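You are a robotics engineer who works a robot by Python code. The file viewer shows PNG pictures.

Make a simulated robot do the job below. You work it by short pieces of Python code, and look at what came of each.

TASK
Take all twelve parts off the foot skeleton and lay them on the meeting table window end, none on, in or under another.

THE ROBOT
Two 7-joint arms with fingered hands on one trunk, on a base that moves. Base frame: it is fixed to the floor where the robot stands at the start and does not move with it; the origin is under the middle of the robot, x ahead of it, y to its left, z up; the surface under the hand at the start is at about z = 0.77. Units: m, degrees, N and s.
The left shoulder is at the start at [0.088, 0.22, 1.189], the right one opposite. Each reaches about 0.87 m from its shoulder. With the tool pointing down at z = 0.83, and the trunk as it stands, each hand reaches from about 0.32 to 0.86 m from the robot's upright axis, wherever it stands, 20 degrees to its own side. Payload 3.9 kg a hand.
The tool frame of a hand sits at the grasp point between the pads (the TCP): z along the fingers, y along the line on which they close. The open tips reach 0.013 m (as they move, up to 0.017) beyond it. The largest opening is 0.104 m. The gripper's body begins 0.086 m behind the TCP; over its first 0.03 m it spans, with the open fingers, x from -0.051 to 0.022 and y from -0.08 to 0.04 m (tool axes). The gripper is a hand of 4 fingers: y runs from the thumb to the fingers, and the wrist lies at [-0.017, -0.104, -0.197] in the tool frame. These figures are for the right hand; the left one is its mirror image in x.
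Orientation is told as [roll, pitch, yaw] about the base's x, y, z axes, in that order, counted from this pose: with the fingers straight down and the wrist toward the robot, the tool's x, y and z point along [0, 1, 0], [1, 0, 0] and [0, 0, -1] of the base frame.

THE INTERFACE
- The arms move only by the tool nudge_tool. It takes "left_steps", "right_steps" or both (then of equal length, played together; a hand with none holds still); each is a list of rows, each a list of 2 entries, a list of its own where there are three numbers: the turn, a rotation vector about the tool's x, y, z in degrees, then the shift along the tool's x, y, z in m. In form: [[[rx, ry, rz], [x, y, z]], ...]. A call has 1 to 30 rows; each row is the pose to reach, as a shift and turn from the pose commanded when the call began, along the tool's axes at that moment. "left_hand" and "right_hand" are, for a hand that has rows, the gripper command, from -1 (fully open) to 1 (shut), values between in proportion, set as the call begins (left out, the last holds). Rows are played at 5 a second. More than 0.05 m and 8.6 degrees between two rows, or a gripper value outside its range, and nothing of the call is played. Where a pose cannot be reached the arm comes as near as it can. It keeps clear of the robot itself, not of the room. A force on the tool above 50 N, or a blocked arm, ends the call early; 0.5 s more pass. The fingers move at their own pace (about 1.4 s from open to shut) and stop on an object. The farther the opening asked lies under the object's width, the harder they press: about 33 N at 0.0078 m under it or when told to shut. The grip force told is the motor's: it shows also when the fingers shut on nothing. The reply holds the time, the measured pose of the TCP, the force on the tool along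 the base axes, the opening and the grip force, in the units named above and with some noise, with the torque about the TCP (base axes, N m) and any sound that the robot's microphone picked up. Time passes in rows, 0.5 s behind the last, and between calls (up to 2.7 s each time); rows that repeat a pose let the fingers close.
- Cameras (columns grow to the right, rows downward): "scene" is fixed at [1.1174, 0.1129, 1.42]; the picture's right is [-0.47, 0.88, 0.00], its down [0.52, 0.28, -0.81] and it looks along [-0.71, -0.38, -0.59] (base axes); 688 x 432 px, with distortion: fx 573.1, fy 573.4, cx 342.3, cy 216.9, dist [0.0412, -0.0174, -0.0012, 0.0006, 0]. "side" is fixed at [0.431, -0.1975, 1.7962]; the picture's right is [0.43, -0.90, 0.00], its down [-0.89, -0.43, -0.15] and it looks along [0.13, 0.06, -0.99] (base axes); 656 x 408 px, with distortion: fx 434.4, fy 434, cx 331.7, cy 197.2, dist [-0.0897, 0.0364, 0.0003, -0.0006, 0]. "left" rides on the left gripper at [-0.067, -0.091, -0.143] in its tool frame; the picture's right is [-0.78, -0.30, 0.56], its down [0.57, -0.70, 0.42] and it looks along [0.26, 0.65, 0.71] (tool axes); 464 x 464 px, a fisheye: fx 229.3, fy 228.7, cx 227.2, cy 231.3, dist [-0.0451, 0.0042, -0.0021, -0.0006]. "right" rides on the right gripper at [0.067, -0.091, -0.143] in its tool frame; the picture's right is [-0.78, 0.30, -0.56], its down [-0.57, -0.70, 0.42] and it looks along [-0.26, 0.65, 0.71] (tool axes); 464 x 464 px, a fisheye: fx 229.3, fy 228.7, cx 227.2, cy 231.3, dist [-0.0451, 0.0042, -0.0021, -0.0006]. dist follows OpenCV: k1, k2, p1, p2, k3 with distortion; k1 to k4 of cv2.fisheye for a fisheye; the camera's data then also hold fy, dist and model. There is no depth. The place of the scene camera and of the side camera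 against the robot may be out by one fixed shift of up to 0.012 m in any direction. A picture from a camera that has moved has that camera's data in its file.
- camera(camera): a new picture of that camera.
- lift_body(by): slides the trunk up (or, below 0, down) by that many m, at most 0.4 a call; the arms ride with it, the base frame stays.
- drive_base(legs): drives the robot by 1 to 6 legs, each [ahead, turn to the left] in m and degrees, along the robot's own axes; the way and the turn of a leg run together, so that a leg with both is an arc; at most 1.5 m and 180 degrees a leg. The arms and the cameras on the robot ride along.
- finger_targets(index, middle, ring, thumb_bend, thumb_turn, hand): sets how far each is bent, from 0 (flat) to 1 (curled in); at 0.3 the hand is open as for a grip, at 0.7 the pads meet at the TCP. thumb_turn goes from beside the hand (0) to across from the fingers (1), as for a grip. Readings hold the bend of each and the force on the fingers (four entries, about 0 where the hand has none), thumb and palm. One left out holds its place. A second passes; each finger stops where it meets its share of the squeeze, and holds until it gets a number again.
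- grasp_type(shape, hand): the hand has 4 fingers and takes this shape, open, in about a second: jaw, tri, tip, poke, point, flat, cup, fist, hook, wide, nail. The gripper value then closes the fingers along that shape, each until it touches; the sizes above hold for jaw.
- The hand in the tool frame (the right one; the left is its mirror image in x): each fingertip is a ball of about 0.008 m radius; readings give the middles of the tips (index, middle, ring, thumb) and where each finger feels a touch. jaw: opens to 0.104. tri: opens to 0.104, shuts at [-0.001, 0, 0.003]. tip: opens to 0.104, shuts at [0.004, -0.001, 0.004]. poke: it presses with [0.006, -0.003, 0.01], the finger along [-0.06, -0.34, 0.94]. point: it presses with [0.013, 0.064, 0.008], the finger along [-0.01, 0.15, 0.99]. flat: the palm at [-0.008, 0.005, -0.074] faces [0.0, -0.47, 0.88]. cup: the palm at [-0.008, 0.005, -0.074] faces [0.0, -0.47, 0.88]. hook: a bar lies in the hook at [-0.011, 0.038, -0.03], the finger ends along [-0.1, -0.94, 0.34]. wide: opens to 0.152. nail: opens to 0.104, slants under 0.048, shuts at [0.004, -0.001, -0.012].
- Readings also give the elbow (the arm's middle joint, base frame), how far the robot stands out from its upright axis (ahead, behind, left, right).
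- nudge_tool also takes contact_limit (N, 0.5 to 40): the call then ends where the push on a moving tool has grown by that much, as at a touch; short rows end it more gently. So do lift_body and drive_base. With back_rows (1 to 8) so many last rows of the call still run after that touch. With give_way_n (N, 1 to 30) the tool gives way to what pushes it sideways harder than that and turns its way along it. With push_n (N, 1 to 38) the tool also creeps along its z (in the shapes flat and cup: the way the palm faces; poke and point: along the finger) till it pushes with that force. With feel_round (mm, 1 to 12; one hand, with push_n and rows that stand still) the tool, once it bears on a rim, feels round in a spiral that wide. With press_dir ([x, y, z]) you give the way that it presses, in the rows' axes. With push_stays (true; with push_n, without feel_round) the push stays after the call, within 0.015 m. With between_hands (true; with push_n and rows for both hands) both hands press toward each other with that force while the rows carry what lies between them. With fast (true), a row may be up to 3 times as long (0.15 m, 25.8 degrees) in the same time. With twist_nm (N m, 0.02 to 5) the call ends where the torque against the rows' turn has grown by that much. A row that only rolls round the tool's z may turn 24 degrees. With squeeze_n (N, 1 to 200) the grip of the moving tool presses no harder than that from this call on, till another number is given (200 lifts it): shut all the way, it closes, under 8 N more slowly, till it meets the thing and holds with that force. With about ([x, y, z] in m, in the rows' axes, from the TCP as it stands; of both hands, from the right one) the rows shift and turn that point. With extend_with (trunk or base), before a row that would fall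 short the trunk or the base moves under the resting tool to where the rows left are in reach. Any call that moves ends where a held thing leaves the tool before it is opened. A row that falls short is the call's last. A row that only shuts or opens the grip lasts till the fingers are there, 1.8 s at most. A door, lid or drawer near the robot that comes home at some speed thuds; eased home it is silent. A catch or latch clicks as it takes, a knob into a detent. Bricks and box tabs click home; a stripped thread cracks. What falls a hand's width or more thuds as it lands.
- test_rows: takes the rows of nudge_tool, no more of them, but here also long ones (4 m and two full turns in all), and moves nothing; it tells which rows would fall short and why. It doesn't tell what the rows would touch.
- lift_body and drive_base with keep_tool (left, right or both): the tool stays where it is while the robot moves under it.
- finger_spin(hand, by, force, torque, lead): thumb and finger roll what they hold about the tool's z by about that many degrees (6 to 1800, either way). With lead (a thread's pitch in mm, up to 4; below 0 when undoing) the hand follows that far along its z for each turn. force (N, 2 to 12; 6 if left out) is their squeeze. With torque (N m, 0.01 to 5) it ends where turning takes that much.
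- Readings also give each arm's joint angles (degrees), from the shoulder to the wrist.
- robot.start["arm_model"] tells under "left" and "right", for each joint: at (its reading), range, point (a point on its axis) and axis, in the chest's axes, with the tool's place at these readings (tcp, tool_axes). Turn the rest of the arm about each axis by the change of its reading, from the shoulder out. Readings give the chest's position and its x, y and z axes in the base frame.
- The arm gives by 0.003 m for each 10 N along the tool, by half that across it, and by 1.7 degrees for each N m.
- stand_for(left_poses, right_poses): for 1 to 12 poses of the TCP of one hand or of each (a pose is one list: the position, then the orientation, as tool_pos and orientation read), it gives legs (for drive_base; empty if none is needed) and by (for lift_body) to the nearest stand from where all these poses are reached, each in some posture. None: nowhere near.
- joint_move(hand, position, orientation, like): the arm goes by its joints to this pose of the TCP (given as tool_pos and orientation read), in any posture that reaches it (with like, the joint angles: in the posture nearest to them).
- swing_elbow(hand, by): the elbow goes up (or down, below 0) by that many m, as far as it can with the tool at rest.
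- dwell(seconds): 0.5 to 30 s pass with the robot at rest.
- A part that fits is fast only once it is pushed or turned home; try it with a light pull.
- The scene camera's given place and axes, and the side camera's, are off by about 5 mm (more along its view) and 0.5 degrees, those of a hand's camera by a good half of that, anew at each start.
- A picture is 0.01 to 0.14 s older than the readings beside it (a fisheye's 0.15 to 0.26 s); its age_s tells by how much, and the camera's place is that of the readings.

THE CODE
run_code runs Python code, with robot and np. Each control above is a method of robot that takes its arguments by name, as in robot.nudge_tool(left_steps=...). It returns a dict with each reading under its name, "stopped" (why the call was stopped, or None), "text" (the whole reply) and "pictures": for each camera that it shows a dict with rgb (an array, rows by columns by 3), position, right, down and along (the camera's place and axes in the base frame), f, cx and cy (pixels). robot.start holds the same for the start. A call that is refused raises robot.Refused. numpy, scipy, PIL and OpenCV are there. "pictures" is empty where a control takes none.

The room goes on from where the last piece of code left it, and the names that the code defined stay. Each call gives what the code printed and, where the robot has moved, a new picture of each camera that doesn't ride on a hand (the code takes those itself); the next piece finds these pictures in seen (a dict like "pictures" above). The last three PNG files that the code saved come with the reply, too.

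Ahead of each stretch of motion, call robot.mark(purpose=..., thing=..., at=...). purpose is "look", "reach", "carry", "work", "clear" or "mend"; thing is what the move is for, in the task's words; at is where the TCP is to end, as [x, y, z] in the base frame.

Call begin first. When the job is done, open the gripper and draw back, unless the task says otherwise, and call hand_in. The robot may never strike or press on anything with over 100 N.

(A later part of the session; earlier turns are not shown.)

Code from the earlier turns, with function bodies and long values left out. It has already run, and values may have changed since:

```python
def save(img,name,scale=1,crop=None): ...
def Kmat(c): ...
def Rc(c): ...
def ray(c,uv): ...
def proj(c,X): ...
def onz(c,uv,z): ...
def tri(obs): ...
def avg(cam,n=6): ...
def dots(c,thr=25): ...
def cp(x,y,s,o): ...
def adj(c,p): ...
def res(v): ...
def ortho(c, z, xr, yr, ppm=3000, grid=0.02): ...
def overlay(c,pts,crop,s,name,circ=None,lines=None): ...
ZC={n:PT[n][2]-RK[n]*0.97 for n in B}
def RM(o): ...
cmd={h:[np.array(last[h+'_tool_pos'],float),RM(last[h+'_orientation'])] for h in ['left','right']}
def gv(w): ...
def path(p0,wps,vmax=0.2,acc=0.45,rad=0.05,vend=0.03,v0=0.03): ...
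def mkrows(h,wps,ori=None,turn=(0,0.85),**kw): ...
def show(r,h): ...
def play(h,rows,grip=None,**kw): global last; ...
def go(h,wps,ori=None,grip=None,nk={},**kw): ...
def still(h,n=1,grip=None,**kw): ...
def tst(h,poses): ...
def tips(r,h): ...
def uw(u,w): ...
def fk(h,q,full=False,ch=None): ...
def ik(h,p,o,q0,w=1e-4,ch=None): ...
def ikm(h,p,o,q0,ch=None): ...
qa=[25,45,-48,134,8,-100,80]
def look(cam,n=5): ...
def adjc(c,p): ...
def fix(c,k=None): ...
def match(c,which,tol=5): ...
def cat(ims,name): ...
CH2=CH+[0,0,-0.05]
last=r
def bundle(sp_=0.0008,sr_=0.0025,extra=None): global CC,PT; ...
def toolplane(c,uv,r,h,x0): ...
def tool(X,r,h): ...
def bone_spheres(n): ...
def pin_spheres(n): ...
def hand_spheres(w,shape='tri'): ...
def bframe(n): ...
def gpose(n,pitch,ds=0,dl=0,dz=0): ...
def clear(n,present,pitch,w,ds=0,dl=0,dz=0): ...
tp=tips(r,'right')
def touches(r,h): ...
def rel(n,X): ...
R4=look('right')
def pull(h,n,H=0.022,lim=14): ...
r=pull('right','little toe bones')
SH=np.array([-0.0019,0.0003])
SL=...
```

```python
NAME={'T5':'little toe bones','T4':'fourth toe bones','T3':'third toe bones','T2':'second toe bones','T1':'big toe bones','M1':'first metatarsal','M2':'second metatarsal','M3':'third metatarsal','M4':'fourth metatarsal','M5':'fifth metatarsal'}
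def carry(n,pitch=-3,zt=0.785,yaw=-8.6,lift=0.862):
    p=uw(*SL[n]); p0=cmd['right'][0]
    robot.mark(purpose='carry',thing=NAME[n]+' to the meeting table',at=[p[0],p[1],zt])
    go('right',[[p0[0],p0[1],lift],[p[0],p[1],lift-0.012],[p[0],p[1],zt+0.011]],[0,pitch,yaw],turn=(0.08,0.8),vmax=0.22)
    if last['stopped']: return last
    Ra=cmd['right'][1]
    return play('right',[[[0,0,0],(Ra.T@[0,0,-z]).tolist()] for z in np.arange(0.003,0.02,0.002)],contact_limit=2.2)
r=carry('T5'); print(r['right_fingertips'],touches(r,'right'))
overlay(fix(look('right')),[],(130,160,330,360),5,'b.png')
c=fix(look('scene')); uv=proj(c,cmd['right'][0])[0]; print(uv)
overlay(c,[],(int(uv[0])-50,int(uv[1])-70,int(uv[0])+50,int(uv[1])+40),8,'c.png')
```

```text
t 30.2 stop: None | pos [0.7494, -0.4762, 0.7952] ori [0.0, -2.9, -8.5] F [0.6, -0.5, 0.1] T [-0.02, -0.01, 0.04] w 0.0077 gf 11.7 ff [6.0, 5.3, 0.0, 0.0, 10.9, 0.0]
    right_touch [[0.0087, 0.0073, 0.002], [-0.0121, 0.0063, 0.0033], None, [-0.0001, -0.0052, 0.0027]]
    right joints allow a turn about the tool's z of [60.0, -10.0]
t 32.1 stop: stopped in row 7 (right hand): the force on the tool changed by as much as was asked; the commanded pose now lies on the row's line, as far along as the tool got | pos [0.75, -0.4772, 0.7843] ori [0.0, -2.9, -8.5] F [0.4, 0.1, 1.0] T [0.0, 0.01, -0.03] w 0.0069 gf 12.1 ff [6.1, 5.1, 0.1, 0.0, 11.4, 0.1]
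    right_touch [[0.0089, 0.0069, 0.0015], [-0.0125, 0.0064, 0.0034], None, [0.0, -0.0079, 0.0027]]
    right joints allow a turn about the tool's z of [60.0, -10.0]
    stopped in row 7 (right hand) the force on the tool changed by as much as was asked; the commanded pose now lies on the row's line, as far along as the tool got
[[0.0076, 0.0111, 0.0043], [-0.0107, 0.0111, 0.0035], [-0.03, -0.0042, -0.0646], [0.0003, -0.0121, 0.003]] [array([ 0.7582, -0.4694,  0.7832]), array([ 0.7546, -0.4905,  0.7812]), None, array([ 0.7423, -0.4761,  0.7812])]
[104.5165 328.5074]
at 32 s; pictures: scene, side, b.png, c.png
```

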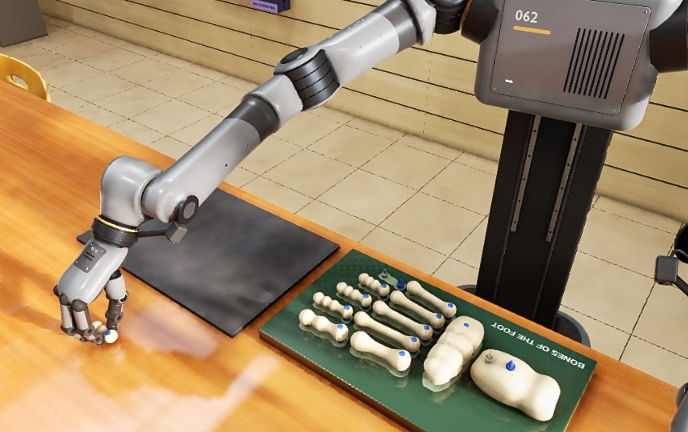

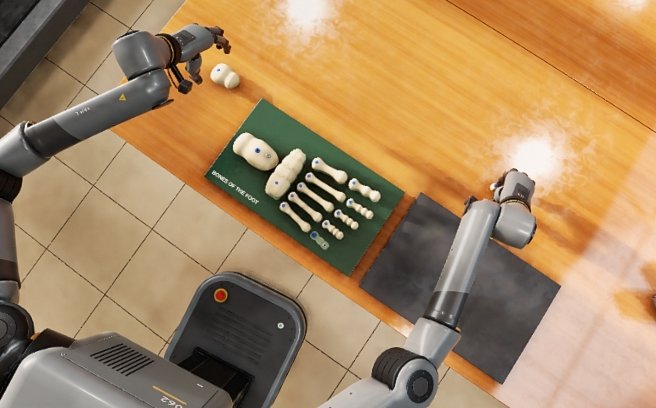

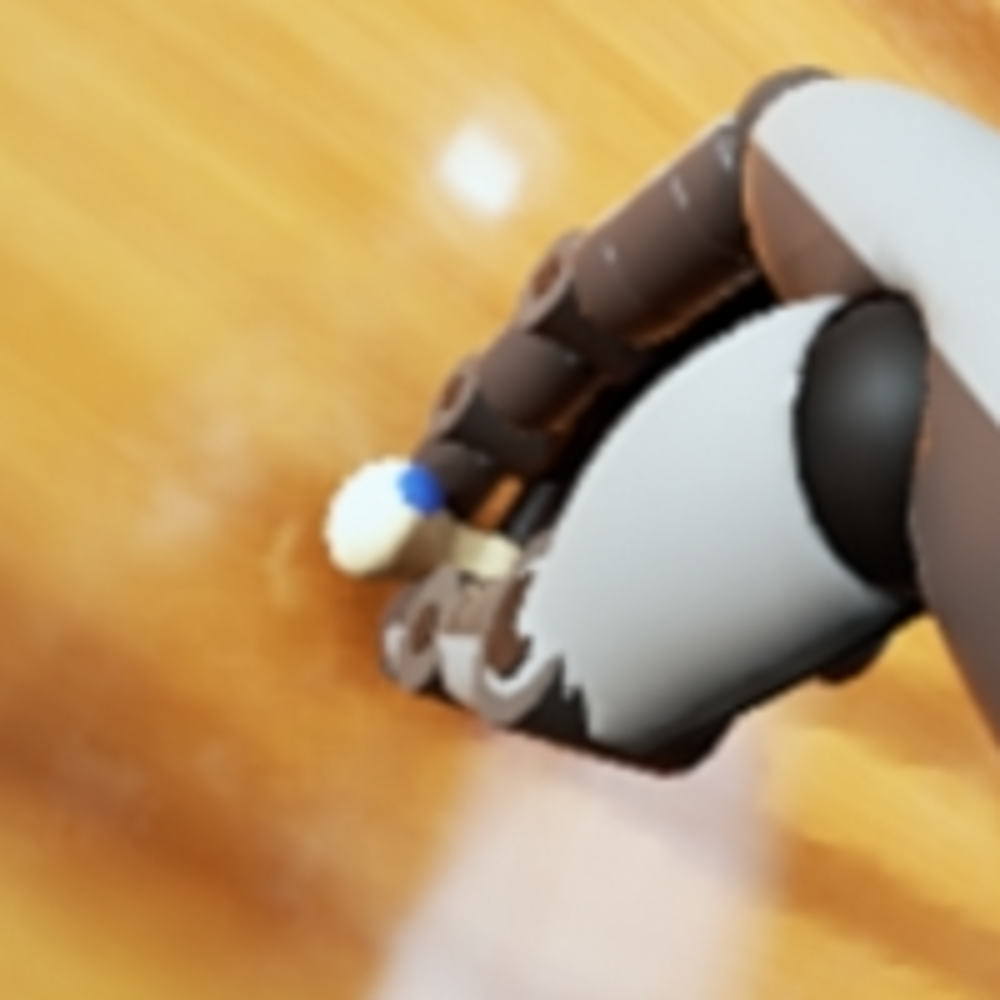

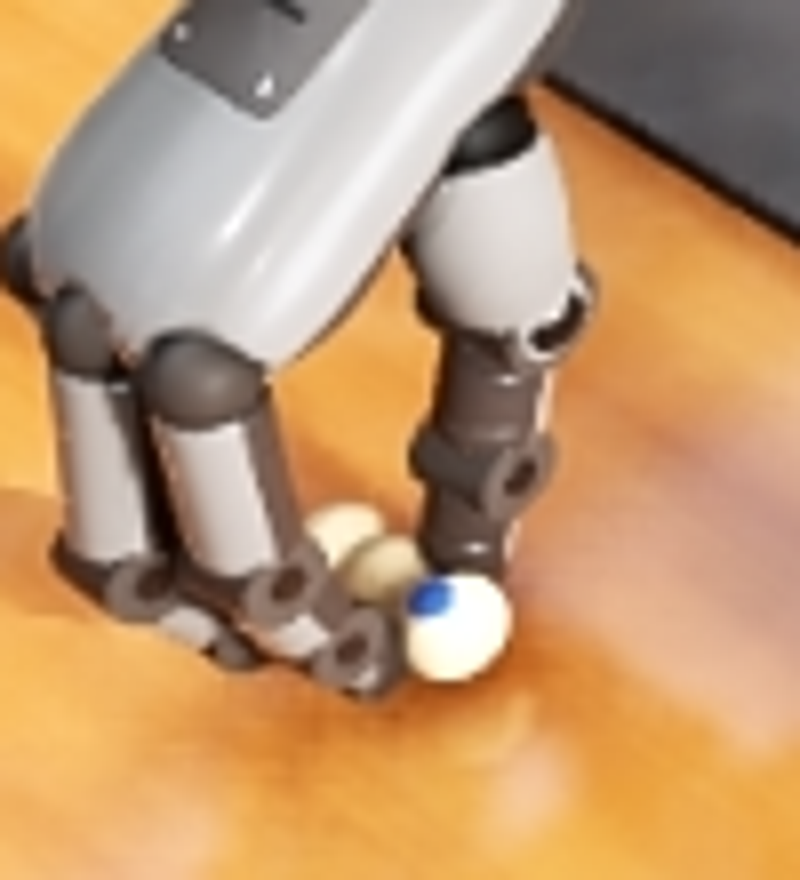

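```python
def release(n,w):
    robot.mark(purpose='clear',thing=NAME[n],at=cmd['right'][0].tolist())
    return still('right',1,gv(w))
def approach(n,pitch,dl,dz=0.0005,ds=0,hover=0.024,grip=None):
    p,o=gpose(n,pitch,ds,dl,dz); p0=cmd['right'][0]
    robot.mark(purpose='reach',thing=NAME[n]+' of the foot skeleton',at=p.tolist())
    go('right',[[p0[0],p0[1],0.855],[p[0],p[1],0.866],p+[0,0,hover]],o,grip,turn=(0.12,0.8),vmax=0.22,rad=0.04)
    return p,o
def pics(n=None,tag=''):
    c=look('right'); a=overlay(fix(c),[],(120,150,330,360),3.6,None,[(q,0.008) for q in tips(last,'right')])
    s=fix(look('scene')); uv=proj(s,cmd['right'][0])[0]
    b=overlay(s,[],(int(uv[0])-55,int(uv[1])-60,int(uv[0])+55,int(uv[1])+48),7,None)
    cat([a,b],'p'+tag+'.png'); return c
print(clear('T1',['T1','T2','T3','T4'],8,0.036,0,0.002,0.0005))
r=release('T5',0.036); print(r['right_fingertips'])
p,o=approach('T1',8,0.002)
print([rel('T1',x) for x in tips(last,'right')]); c=pics()
```

```text
{'selfF': np.float64(8.8), 'selfT': np.float64(4.5), 'nb': np.float64(3.8), 'pin': np.float64(33.8), 'board': np.float64(6.3)}
t 33.9 stop: None | pos [0.7496, -0.477, 0.7847] ori [0.0, -2.9, -8.5] F [-0.7, -0.2, 0.9] T [0.04, 0.06, -0.01] w 0.0401 gf 0.0 ff [0.0, 0.0, 0.0, 0.1, 1.6, 0.0]
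    left_mean force [0.02, 0.41, -0.13]
    right_mean force [0.38, 0.01, 0.89]
    right_touch [None, None, None, [0.0041, -0.0371, 0.0125]]
    right joints allow a turn about the tool's z of [60.0, -10.0]
[[0.0089, 0.026, 0.0044], [-0.0116, 0.0246, 0.0036], [-0.0298, -0.0066, -0.0544], [-0.0001, -0.0331, 0.0028]]
t 36.8 stop: None | pos [0.608, -0.1843, 0.8356] ori [-0.1, 8.0, -4.3] F [0.2, -0.4, -0.1] T [0.0, 0.03, 0.0] w 0.0362 gf 0.1 ff [0.0, 0.0, 0.1, 0.0, 0.0, 0.0]
    right joints allow a turn about the tool's z of [140.0, -140.0]
[[-7.1, 26.4, 19.7], [12.9, 26.0, 20.4], [31.5, 2.3, 82.5], [1.8, -26.4, 28.7]]
at 37 s; pictures: scene, side, p.png
```

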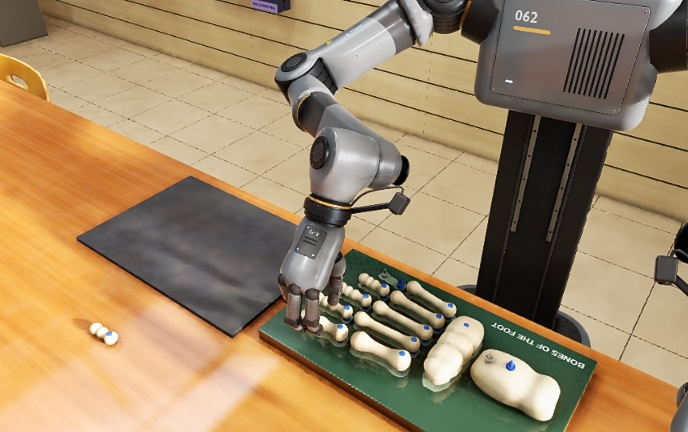

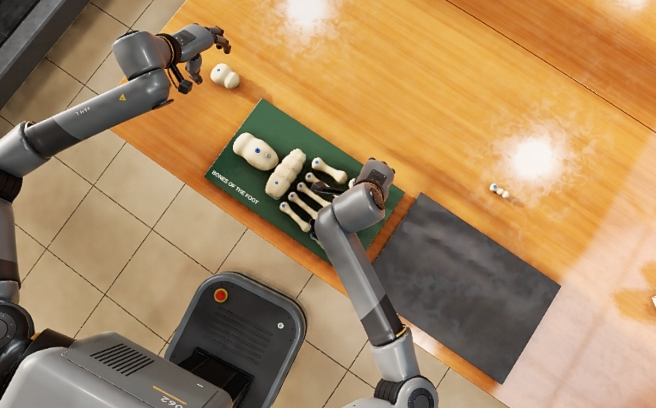

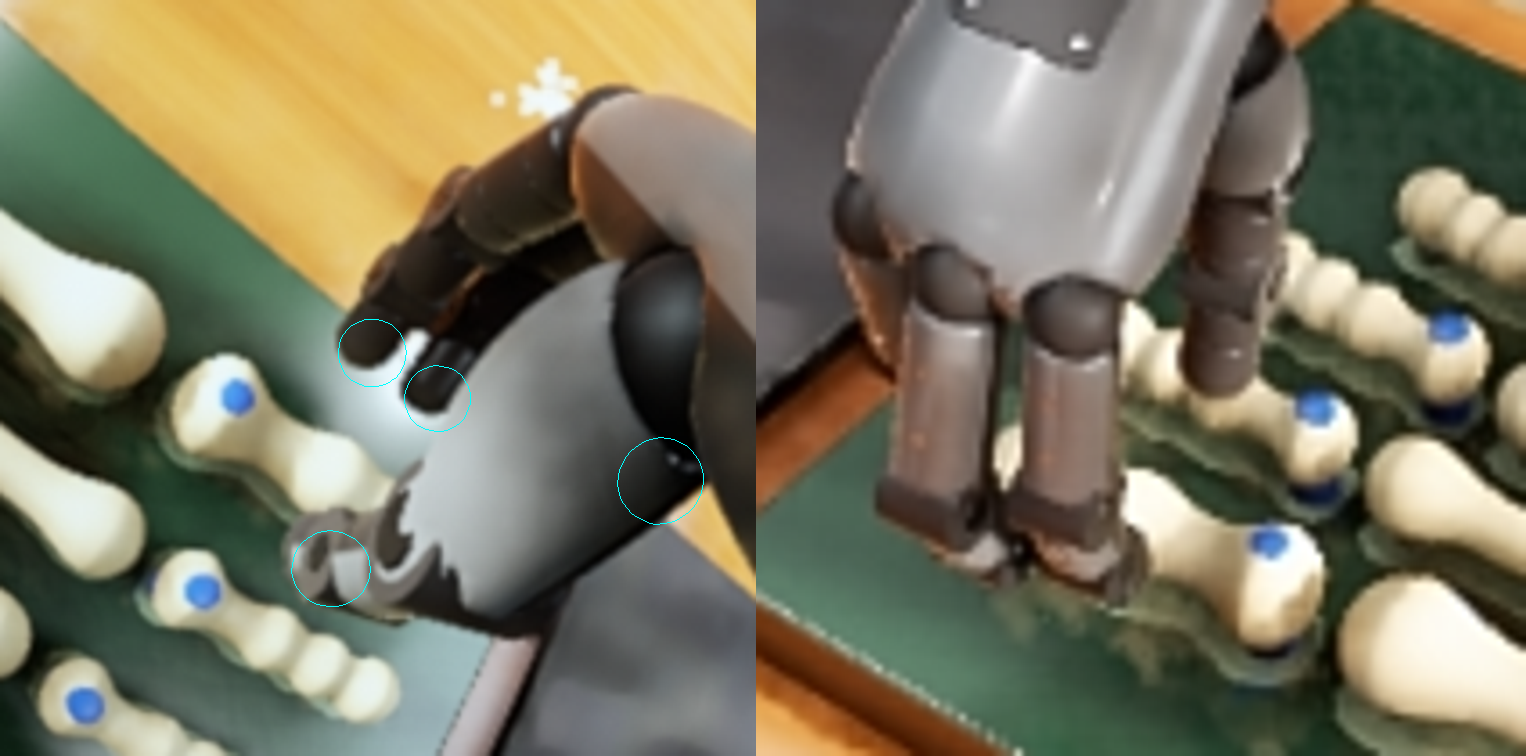

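```python
def sync(h,a=0.5): cmd[h][0]=cmd[h][0]*(1-a)+np.array(last[h+'_tool_pos'])*a
def descend(n,p):
    sync('right')
    r=go('right',[p],vmax=0.024,vend=0.014,v0=0.02,nk=dict(contact_limit=3.5))
    print('  tips',[rel(n,x) for x in tips(r,'right')[[0,1,3]]],'touch',[rel(n,x) for x in touches(r,'right')],r.get('right_touch')); return r
def grip(n,sq=12):
    r=still('right',1,1.0,squeeze_n=sq)
    print('  tips',[rel(n,x) for x in tips(r,'right')[[0,1,3]]],'touch',[rel(n,x) for x in touches(r,'right')],r.get('right_touch')); return r
def good(r): 
    f=r['right_finger forces']; return (not r['stopped']) and r['right_width']>0.004 and f[4]>4 and f[0]+f[1]>4
r=descend('T1',p); pics(tag='1')
if not r['stopped']:
    r=grip('T1')
    if good(r): r=pull('right',NAME['T1']); print(r.get('right_touch'))
    pics(tag='2')
```

```text
t 38.3 stop: None | pos [0.609, -0.1813, 0.8111] ori [-0.1, 8.1, -4.3] F [-0.4, 0.5, -0.4] T [0.01, -0.05, 0.01] w 0.0362 gf 0.1 ff [0.1, 0.0, 0.0, 0.0, 0.1, 0.0]
    right joints allow a turn about the tool's z of [130.0, -130.0]
  tips [[-10.2, 27.2, -4.8], [9.8, 26.8, -4.1], [-1.2, -25.6, 4.2]] touch [None, None, None, None] None
t 40.2 stop: None | pos [0.6092, -0.181, 0.8108] ori [-0.1, 8.1, -4.3] F [-0.3, 0.6, -0.4] T [0.01, 0.01, 0.01] w 0.0105 gf 11.9 ff [5.9, 4.7, 0.1, 0.0, 11.3, 0.1]
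    left_mean force [0.01, -0.13, 0.04]
    right_mean force [-0.22, -0.01, 0.05]
    right_touch [[0.0077, 0.0049, 0.0038], [-0.0101, 0.0045, 0.0025], None, [-0.0009, -0.011, 0.0043]]
    right joints allow a turn about the tool's z of [130.0, -130.0]
  tips [[-10.0, 12.3, -2.6], [10.2, 12.2, -2.4], [-1.5, -14.8, 1.8]] touch [[-9.3, 6.6, -1.6], [8.5, 6.3, -0.2], None, [-0.7, -9.3, 0.2]] [[0.0077, 0.0049, 0.0038], [-0.0101, 0.0045, 0.0025], None, [-0.0009, -0.011, 0.0043]]
t 41.5 stop: None | pos [0.6106, -0.1815, 0.8329] ori [-0.1, 8.0, -4.3] F [0.3, 0.2, -0.8] T [0.01, 0.01, 0.01] w 0.0104 gf 12.2 ff [6.1, 5.2, 0.0, 0.1, 11.1, 0.1]
    right_touch [[0.0079, 0.0054, 0.0026], [-0.0111, 0.0054, 0.0026], None, [0.0, -0.0111, 0.0044]]
    right joints allow a turn about the tool's z of [130.0, -130.0]
[[0.0079, 0.0054, 0.0026], [-0.0111, 0.0054, 0.0026], None, [0.0, -0.0111, 0.0044]]
at 42 s; pictures: scene, side, p1.png, p2.png
```

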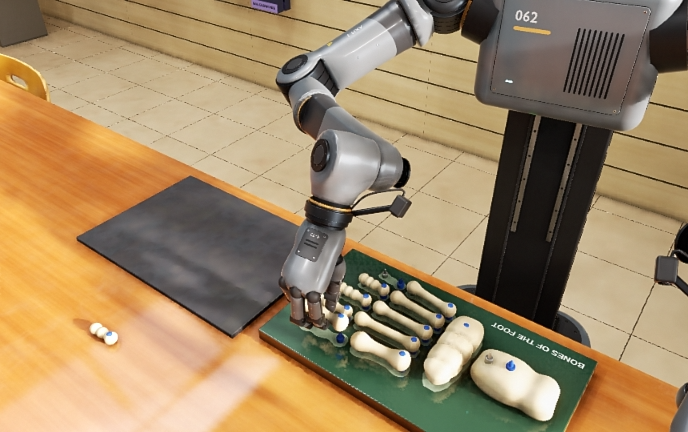

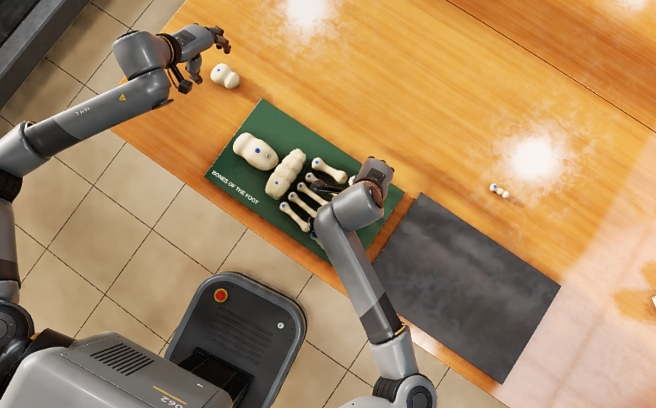

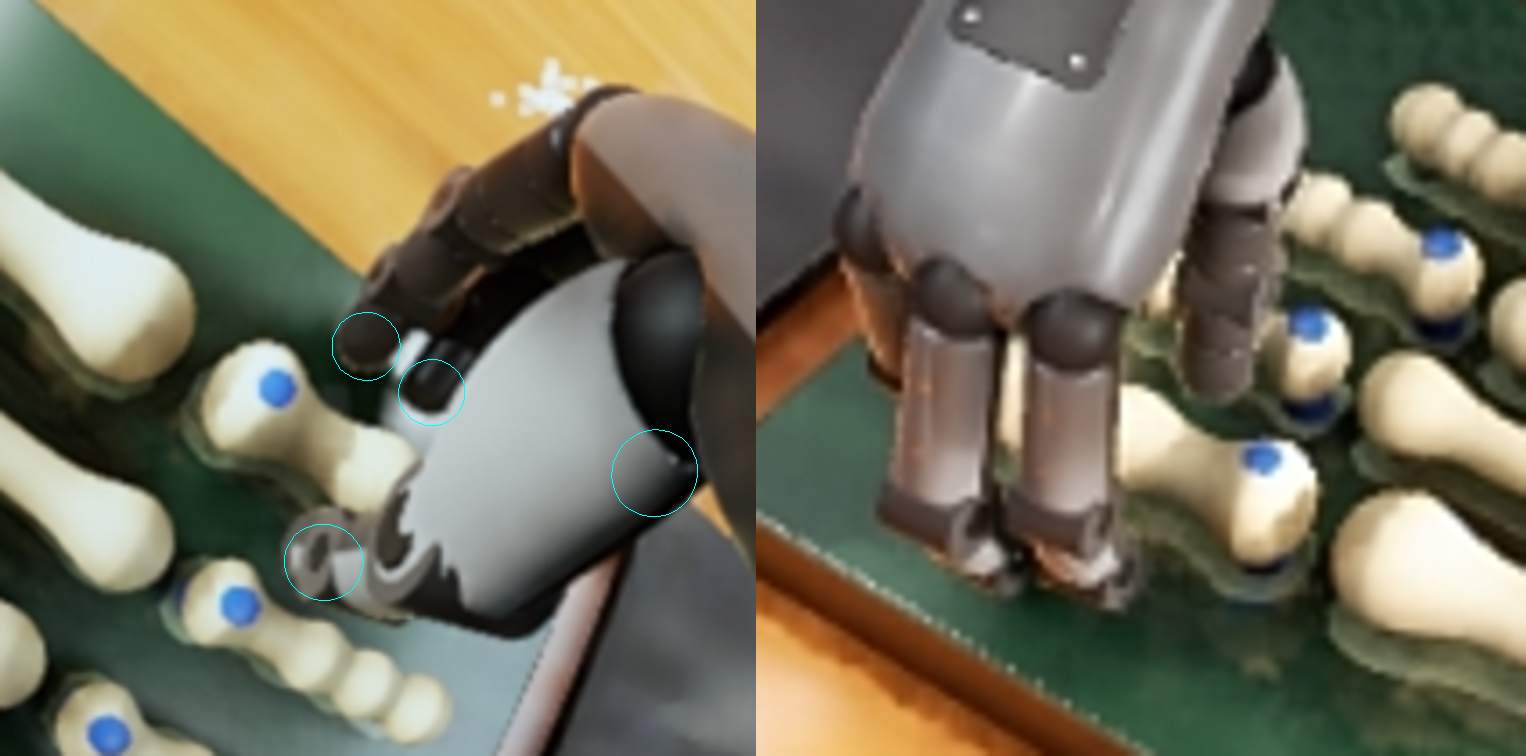

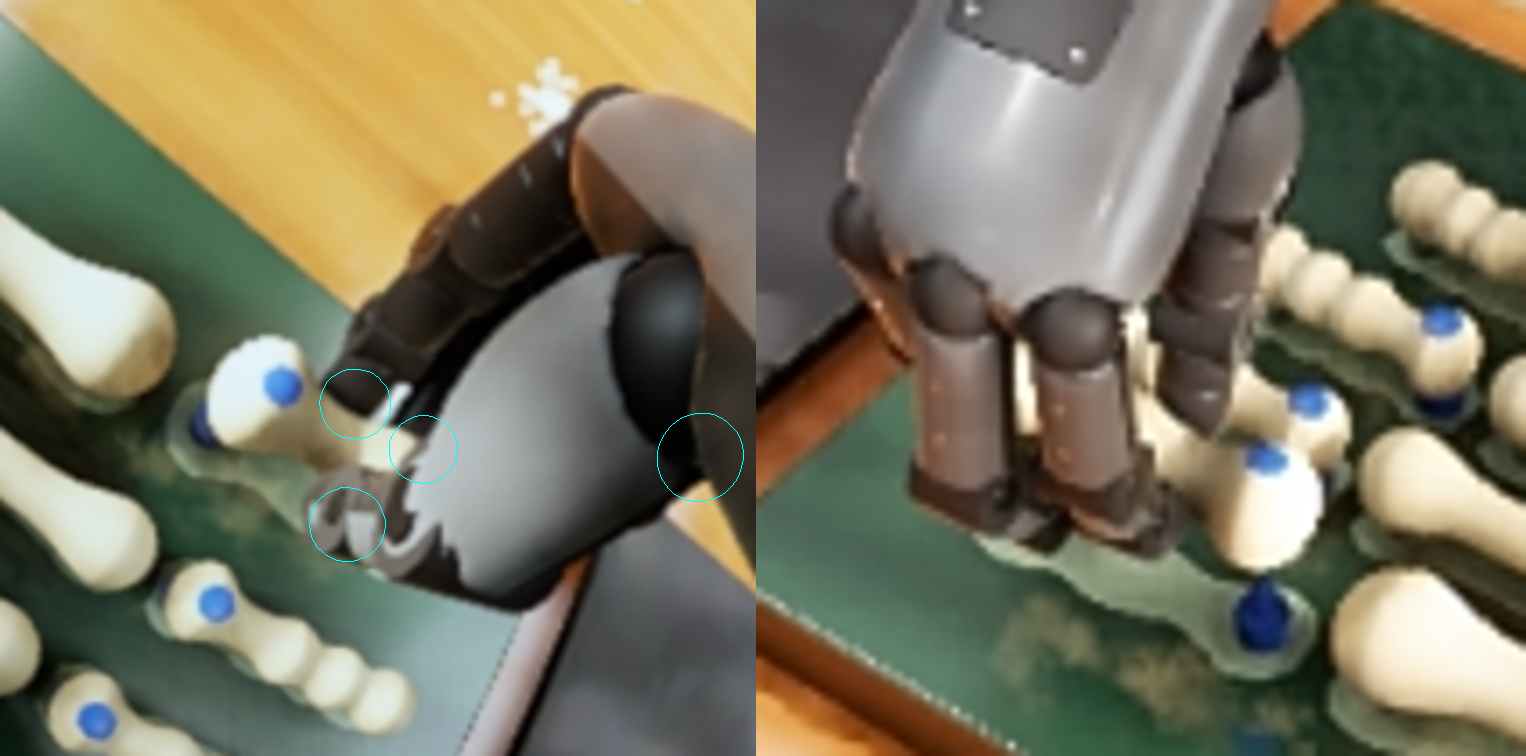

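```python
SH=SH+[-0.001,0]
def descend(n,p,w=None):
    sync('right')
    r=go('right',[p],None,None if w is None else gv(w),vmax=0.024,vend=0.014,v0=0.02,nk=dict(contact_limit=3.5))
    print('  tips',[rel(n,x) for x in tips(r,'right')[[0,1,3]]],'touch',[rel(n,x) for x in touches(r,'right')],r.get('right_touch')); return r
r=carry('T1',pitch=0,zt=0.788); print(touches(r,'right')); pics(tag='1')
for pitch,w,dl in [(6,0.026,0.002),(8,0.024,0.001),(8,0.026,0.002)]: print(pitch,w,dl,{k:float(v) for k,v in clear('T2',['T2','T3','T4'],pitch,w,0,dl,0.001).items()})
if r['stopped'] and r['right_tool_pos'][2]<0.793:
    r=release('T1',0.034)
    p,o=approach('T2',7,0.0015,0.001)
    print([rel('T2',x) for x in tips(last,'right')]); c=pics(tag='2')
```

```text
t 43.7 stop: None | pos [0.7995, -0.122, 0.7981] ori [0.0, -0.1, -8.4] F [0.0, 0.1, 0.0] T [0.0, 0.02, 0.02] w 0.0104 gf 12.4 ff [5.9, 4.9, 0.0, 0.0, 10.9, 0.0]
    right_touch [[0.0076, 0.0051, 0.0034], [-0.0107, 0.0058, 0.0027], None, [-0.0008, -0.0112, 0.0039]]
    right joints allow a turn about the tool's z of [20.0, -30.0]
t 46.0 stop: stopped in row 9 (right hand): the force on the tool changed by as much as was asked; the commanded pose now lies on the row's line, as far along as the tool got | pos [0.8009, -0.1244, 0.7864] ori [0.0, -0.2, -8.5] F [0.9, -0.1, 0.2] T [0.01, 0.02, 0.01] w 0.0104 gf 11.7 ff [6.2, 5.0, 0.1, 0.0, 11.5, 0.1]
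    right_touch [[0.0078, 0.0049, 0.0033], [-0.0115, 0.0055, 0.0031], None, [0.0002, -0.01, 0.0041]]
    right joints allow a turn about the tool's z of [10.0, -30.0]
    stopped in row 9 (right hand) the force on the tool changed by as much as was asked; the commanded pose now lies on the row's line, as far along as the tool got
[array([ 0.8069, -0.1174,  0.7831]), array([ 0.8047, -0.1366,  0.7833]), None, array([ 0.7911, -0.1227,  0.7823])]
6 0.026 0.002 {'selfF': 6.9, 'selfT': 3.0, 'nb': 2.7, 'pin': 2.8, 'board': 6.8}
8 0.024 0.001 {'selfF': 4.8, 'selfT': 3.0, 'nb': 3.2, 'pin': 2.6, 'board': 6.2}
8 0.026 0.002 {'selfF': 6.8, 'selfT': 3.1, 'nb': 3.4, 'pin': 1.7, 'board': 6.1}
t 47.4 stop: None | pos [0.8013, -0.1242, 0.7861] ori [0.0, -0.2, -8.5] F [0.4, 0.0, -0.2] T [0.0, 0.02, -0.01] w 0.033 gf 0.0 ff [0.1, 0.1, 0.1, 0.0, 0.0, 0.0]
    left_mean force [0.11, 0.04, 0.13]
    right_mean force [0.27, -0.19, 0.57]
    right joints allow a turn about the tool's z of [10.0, -30.0]
t 49.7 stop: None | pos [0.5646, -0.1901, 0.8357] ori [0.1, 7.1, -7.6] F [-0.7, -0.1, -0.2] T [0.01, -0.01, 0.03] w 0.0336 gf 0.0 ff [0.1, 0.0, 0.0, 0.0, 0.1, 0.0]
    right joints allow a turn about the tool's z of [110.0, -220.0]
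[[-10.5, 27.3, 22.2], [9.1, 27.0, 22.3], [28.3, 1.6, 83.8], [-1.1, -23.6, 29.6]]
at 50 s; pictures: scene, side, p1.png, p2.png
```

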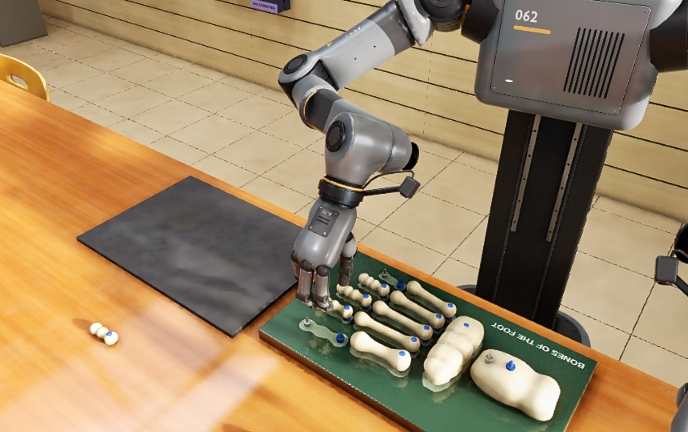

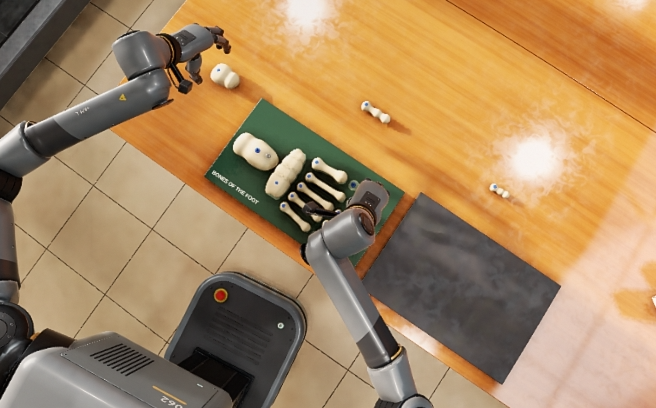

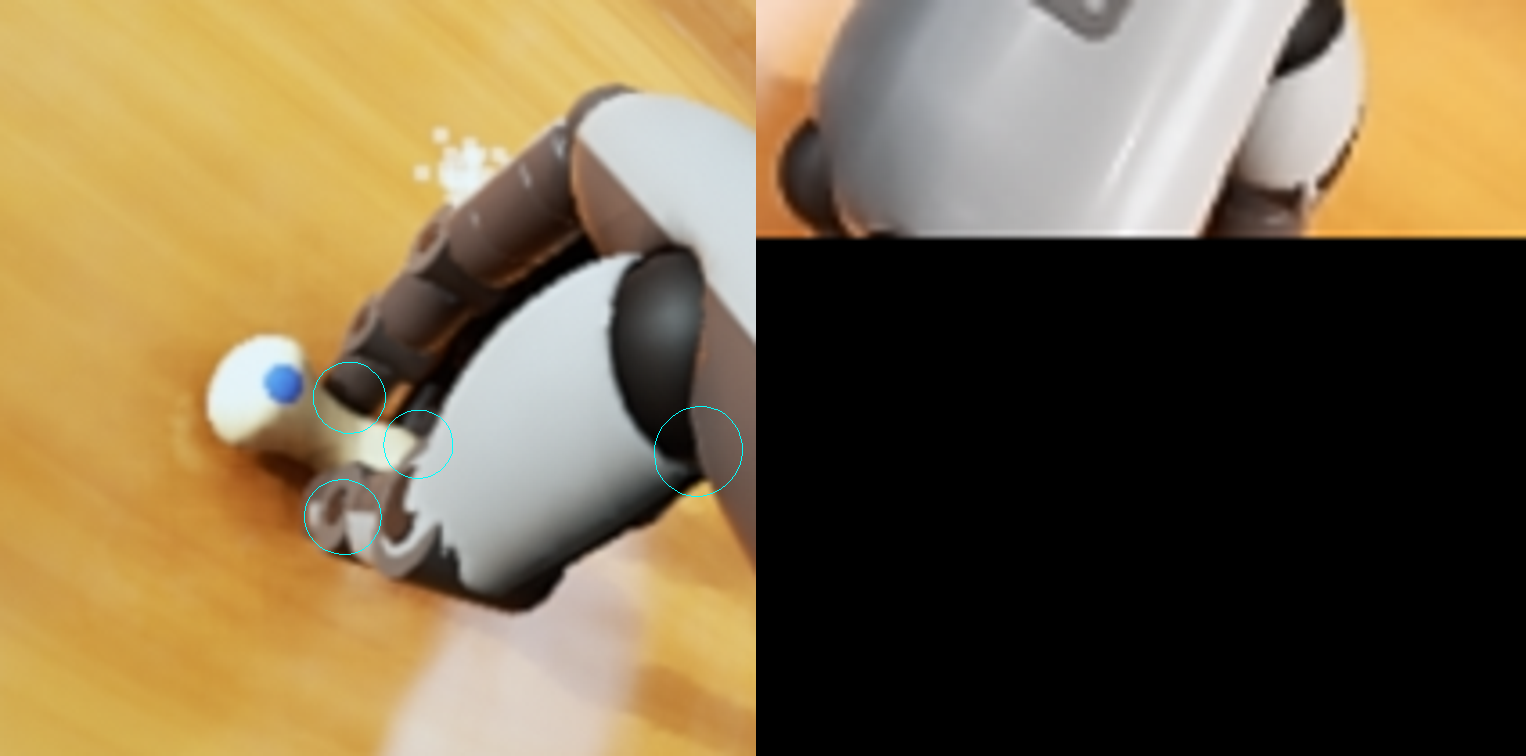

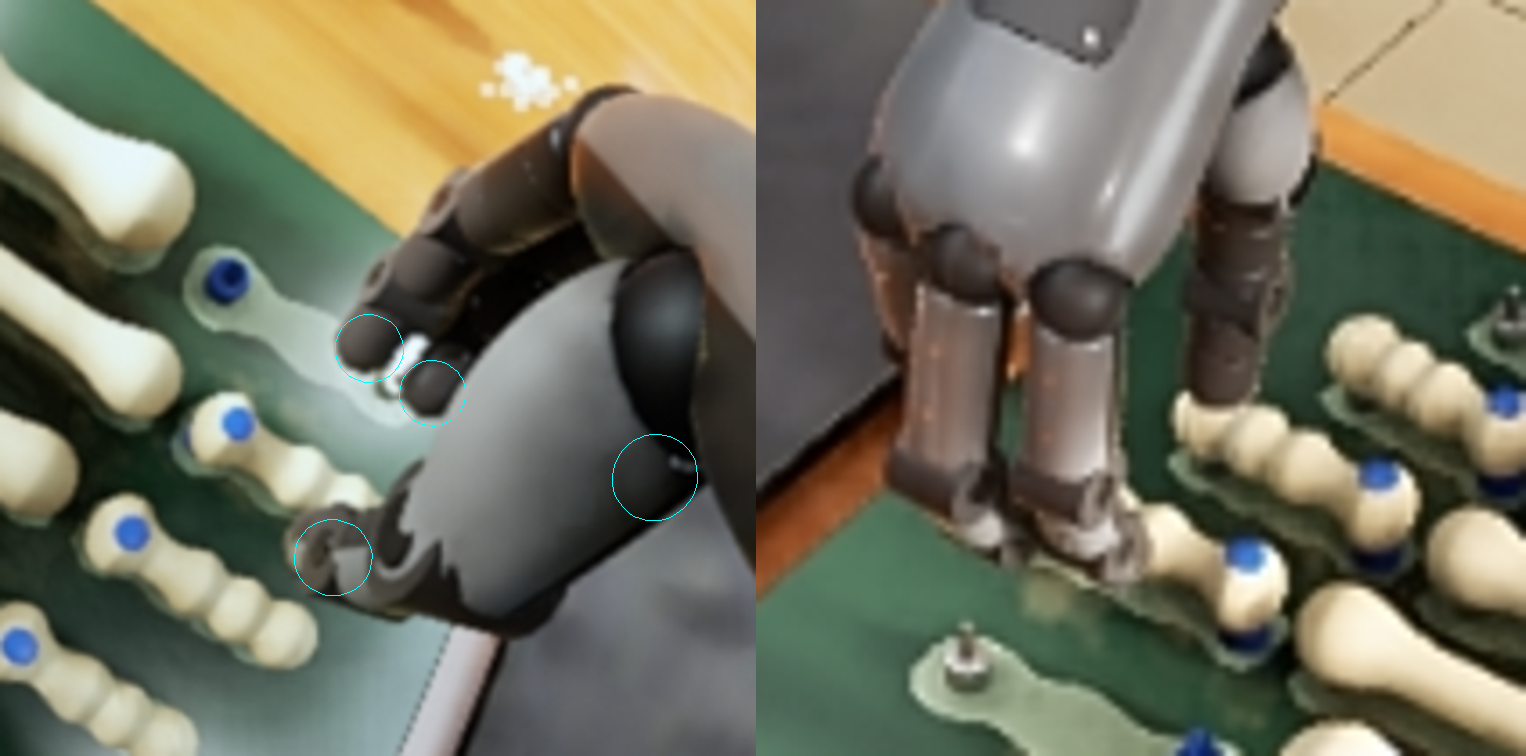

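```python
def take(n,p,w,H=0.022):
    r=descend(n,p,w); pics(tag='1')
    if not r['stopped']:
        r=grip(n)
        if good(r):
            r=pull('right',NAME[n],H); print(r.get('right_touch'))
        pics(tag='2')
    return r
r=take('T2',p,0.025)
```

```text
t 51.3 stop: None | pos [0.5639, -0.1923, 0.8104] ori [0.1, 7.2, -7.6] F [-0.4, 0.0, 0.3] T [0.01, 0.0, -0.02] w 0.0238 gf 0.1 ff [0.0, 0.0, 0.1, 0.0, 0.0, 0.1]
    right joints allow a turn about the tool's z of [110.0, -220.0]
  tips [[-8.7, 21.8, -2.3], [11.6, 21.5, -2.4], [0.2, -19.5, 3.3]] touch [None, None, None, None] None
t 52.8 stop: None | pos [0.5638, -0.1929, 0.8116] ori [0.1, 7.2, -7.5] F [-0.9, 0.1, 0.6] T [0.0, 0.01, 0.03] w 0.0063 gf 11.9 ff [4.7, 5.6, 0.0, 0.1, 11.1, 0.1]
    left_mean force [0.19, -0.17, -0.09]
    right_mean force [0.06, 0.06, 0.63]
    right_touch [[0.0083, 0.0054, 0.0064], [-0.0124, 0.0043, 0.0049], None, [0.0, -0.0074, 0.0046]]
    right joints allow a turn about the tool's z of [110.0, -220.0]
  tips [[-7.3, 13.3, 0.1], [12.3, 12.1, -0.3], [1.2, -9.8, 3.7]] touch [[-7.1, 6.5, -1.9], [13.6, 5.4, -0.3], None, [1.2, -6.1, 1.5]] [[0.0083, 0.0054, 0.0064], [-0.0124, 0.0043, 0.0049], None, [0.0, -0.0074, 0.0046]]
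t 54.2 stop: None | pos [0.5639, -0.1916, 0.8322] ori [0.1, 7.2, -7.6] F [0.1, 0.5, -0.9] T [0.0, -0.03, -0.03] w 0.0058 gf 11.9 ff [4.9, 4.4, 0.0, 0.1, 10.3, 0.0]
    right_touch [[0.0078, 0.0055, 0.0061], [-0.0112, 0.0047, 0.0065], None, [-0.0001, -0.0068, 0.0044]]
    right joints allow a turn about the tool's z of [110.0, -220.0]
[[0.0078, 0.0055, 0.0061], [-0.0112, 0.0047, 0.0065], None, [-0.0001, -0.0068, 0.0044]]
at 54 s; pictures: scene, side, p1.png, p2.png
```

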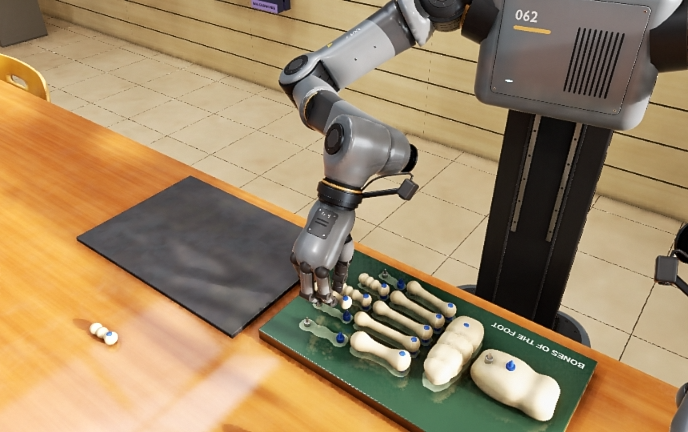

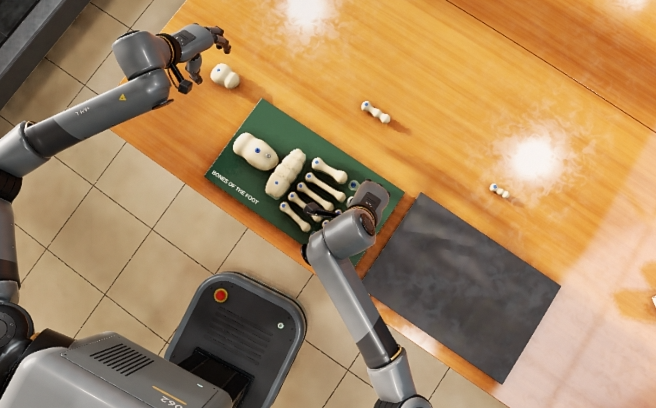

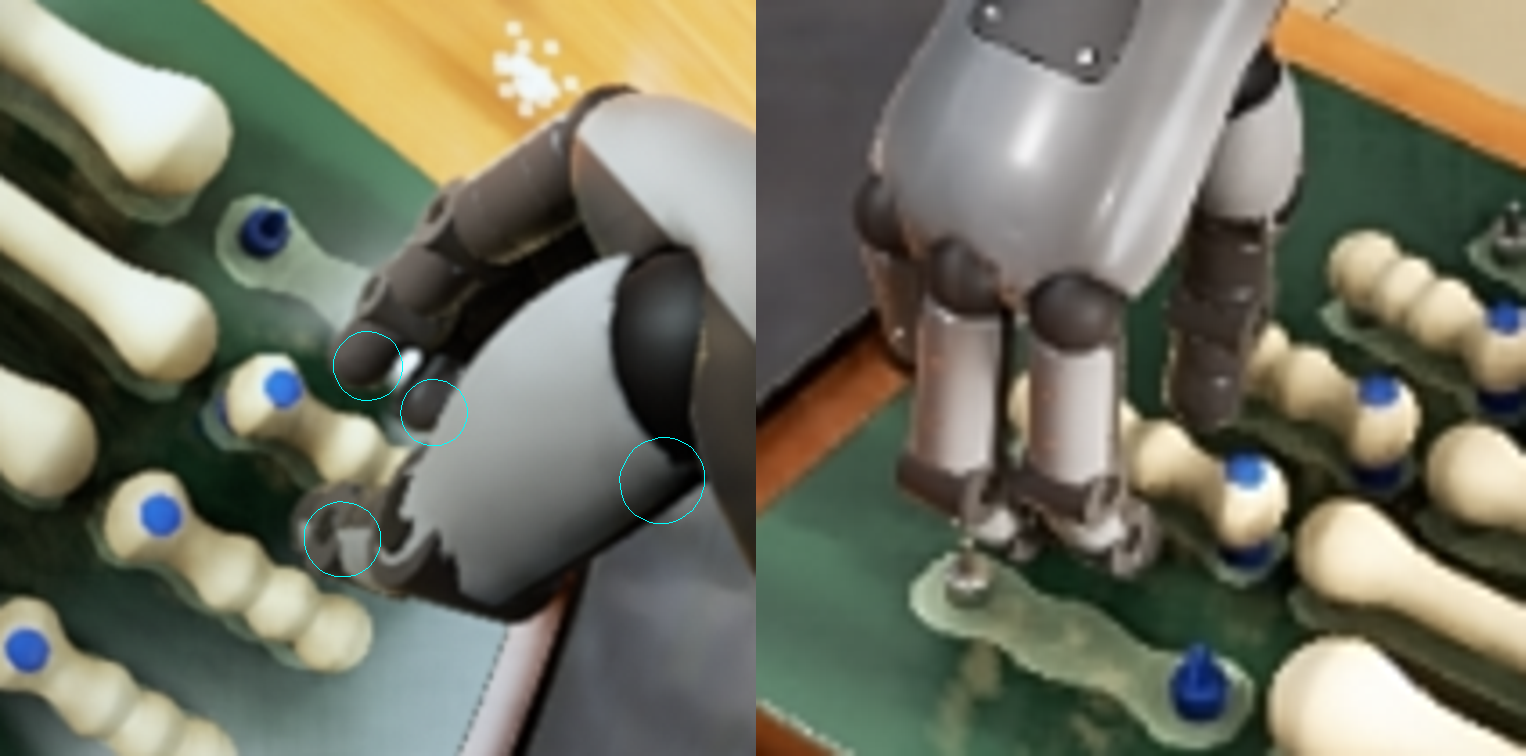

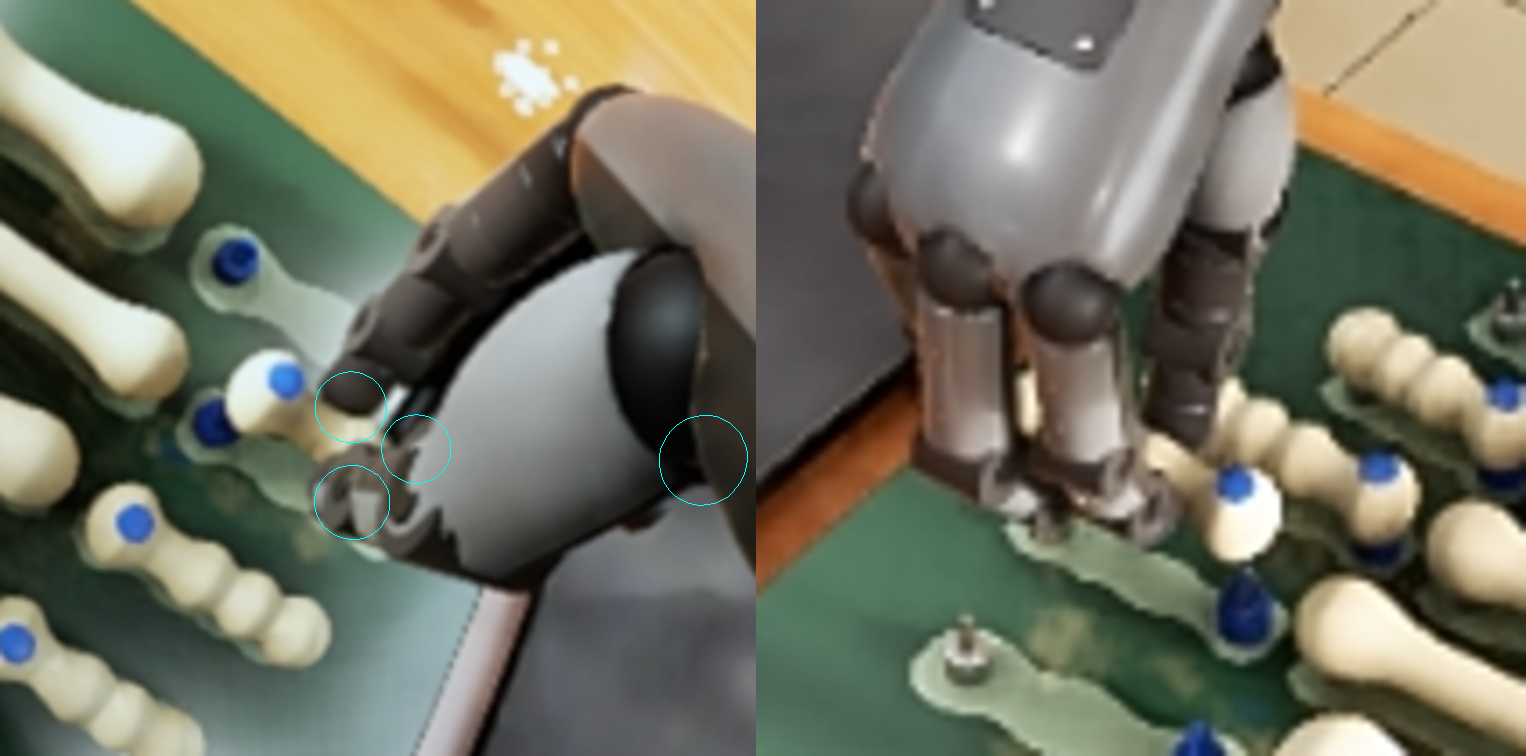

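```python
def cl(*a): return {k:float(v) for k,v in clear(*a).items()}
for pitch,w,dl in [(5,0.024,0.0015),(7,0.024,0.001),(7,0.022,0.0005)]: print(pitch,w,dl,cl('T3',['T3','T4'],pitch,w,0,dl,0.0))
r=carry('T2',pitch=0,zt=0.786); print(touches(r,'right'))
if r['stopped'] and r['right_tool_pos'][2]<0.791 and r['right_width']>0.004:
    r=release('T2',0.029)
    p,o=approach('T3',7,0.001,0.0)
    print([rel('T3',x) for x in tips(last,'right')]); c=pics(tag='2')
```

```text
5 0.024 0.0015 {'selfF': 5.6, 'selfT': 2.3, 'nb': 1.1, 'pin': 3.8, 'board': 6.1}
7 0.024 0.001 {'selfF': 5.1, 'selfT': 2.8, 'nb': 1.5, 'pin': 3.2, 'board': 5.4}
7 0.022 0.0005 {'selfF': 3.6, 'selfT': 2.3, 'nb': 1.7, 'pin': 3.8, 'board': 5.5}
t 56.4 stop: None | pos [0.7895, -0.228, 0.7961] ori [0.0, 0.4, -8.5] F [0.7, -0.2, -0.7] T [0.03, 0.01, 0.03] w 0.0058 gf 12.0 ff [4.9, 4.4, 0.1, 0.0, 10.0, 0.1]
    right_touch [[0.008, 0.0051, 0.006], [-0.0114, 0.0052, 0.0062], None, [-0.0004, -0.0063, 0.0047]]
    right joints allow a turn about the tool's z of [40.0, -30.0]
t 58.4 stop: stopped in row 8 (right hand): the force on the tool changed by as much as was asked; the commanded pose now lies on the row's line, as far along as the tool got | pos [0.79, -0.2268, 0.7846] ori [-0.1, 0.4, -8.7] F [0.5, -0.5, 1.9] T [0.0, -0.01, 0.01] w 0.0055 gf 12.6 ff [5.2, 4.9, 0.0, 0.0, 10.1, 0.0]
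    right_touch [[0.008, 0.0051, 0.0068], [-0.0111, 0.0055, 0.0054], None, [-0.0005, -0.0066, 0.0042]]
    right joints allow a turn about the tool's z of [30.0, -30.0]
    stopped in row 8 (right hand) the force on the tool changed by as much as was asked; the commanded pose now lies on the row's line, as far along as the tool got
[array([ 0.7962, -0.2197,  0.7778]), array([ 0.7937, -0.2386,  0.7792]), None, array([ 0.7834, -0.2263,  0.7804])]
t 59.8 stop: None | pos [0.7892, -0.2262, 0.7834] ori [-0.1, 0.4, -8.7] F [-0.5, -0.9, -0.2] T [-0.01, 0.01, 0.0] w 0.0277 gf 0.1 ff [0.0, 0.0, 0.0, 0.0, 0.1, 0.0]
    left_mean force [0.05, -0.04, -0.12]
    right_mean force [-0.14, 0.25, 0.91]
    right joints allow a turn about the tool's z of [30.0, -30.0]
t 62.5 stop: None | pos [0.5262, -0.175, 0.8336] ori [-0.1, 6.8, -10.9] F [-0.3, 0.6, -0.5] T [0.03, -0.03, 0.02] w 0.0279 gf 0.0 ff [0.0, 0.0, 0.0, 0.0, 0.0, 0.1]
    right joints allow a turn about the tool's z of [90.0, -240.0]
[[-8.5, 21.7, 20.6], [12.3, 23.1, 21.1], [30.7, 0.4, 81.3], [0.3, -21.9, 27.4]]
at 62 s; pictures: scene, side, p2.png
```

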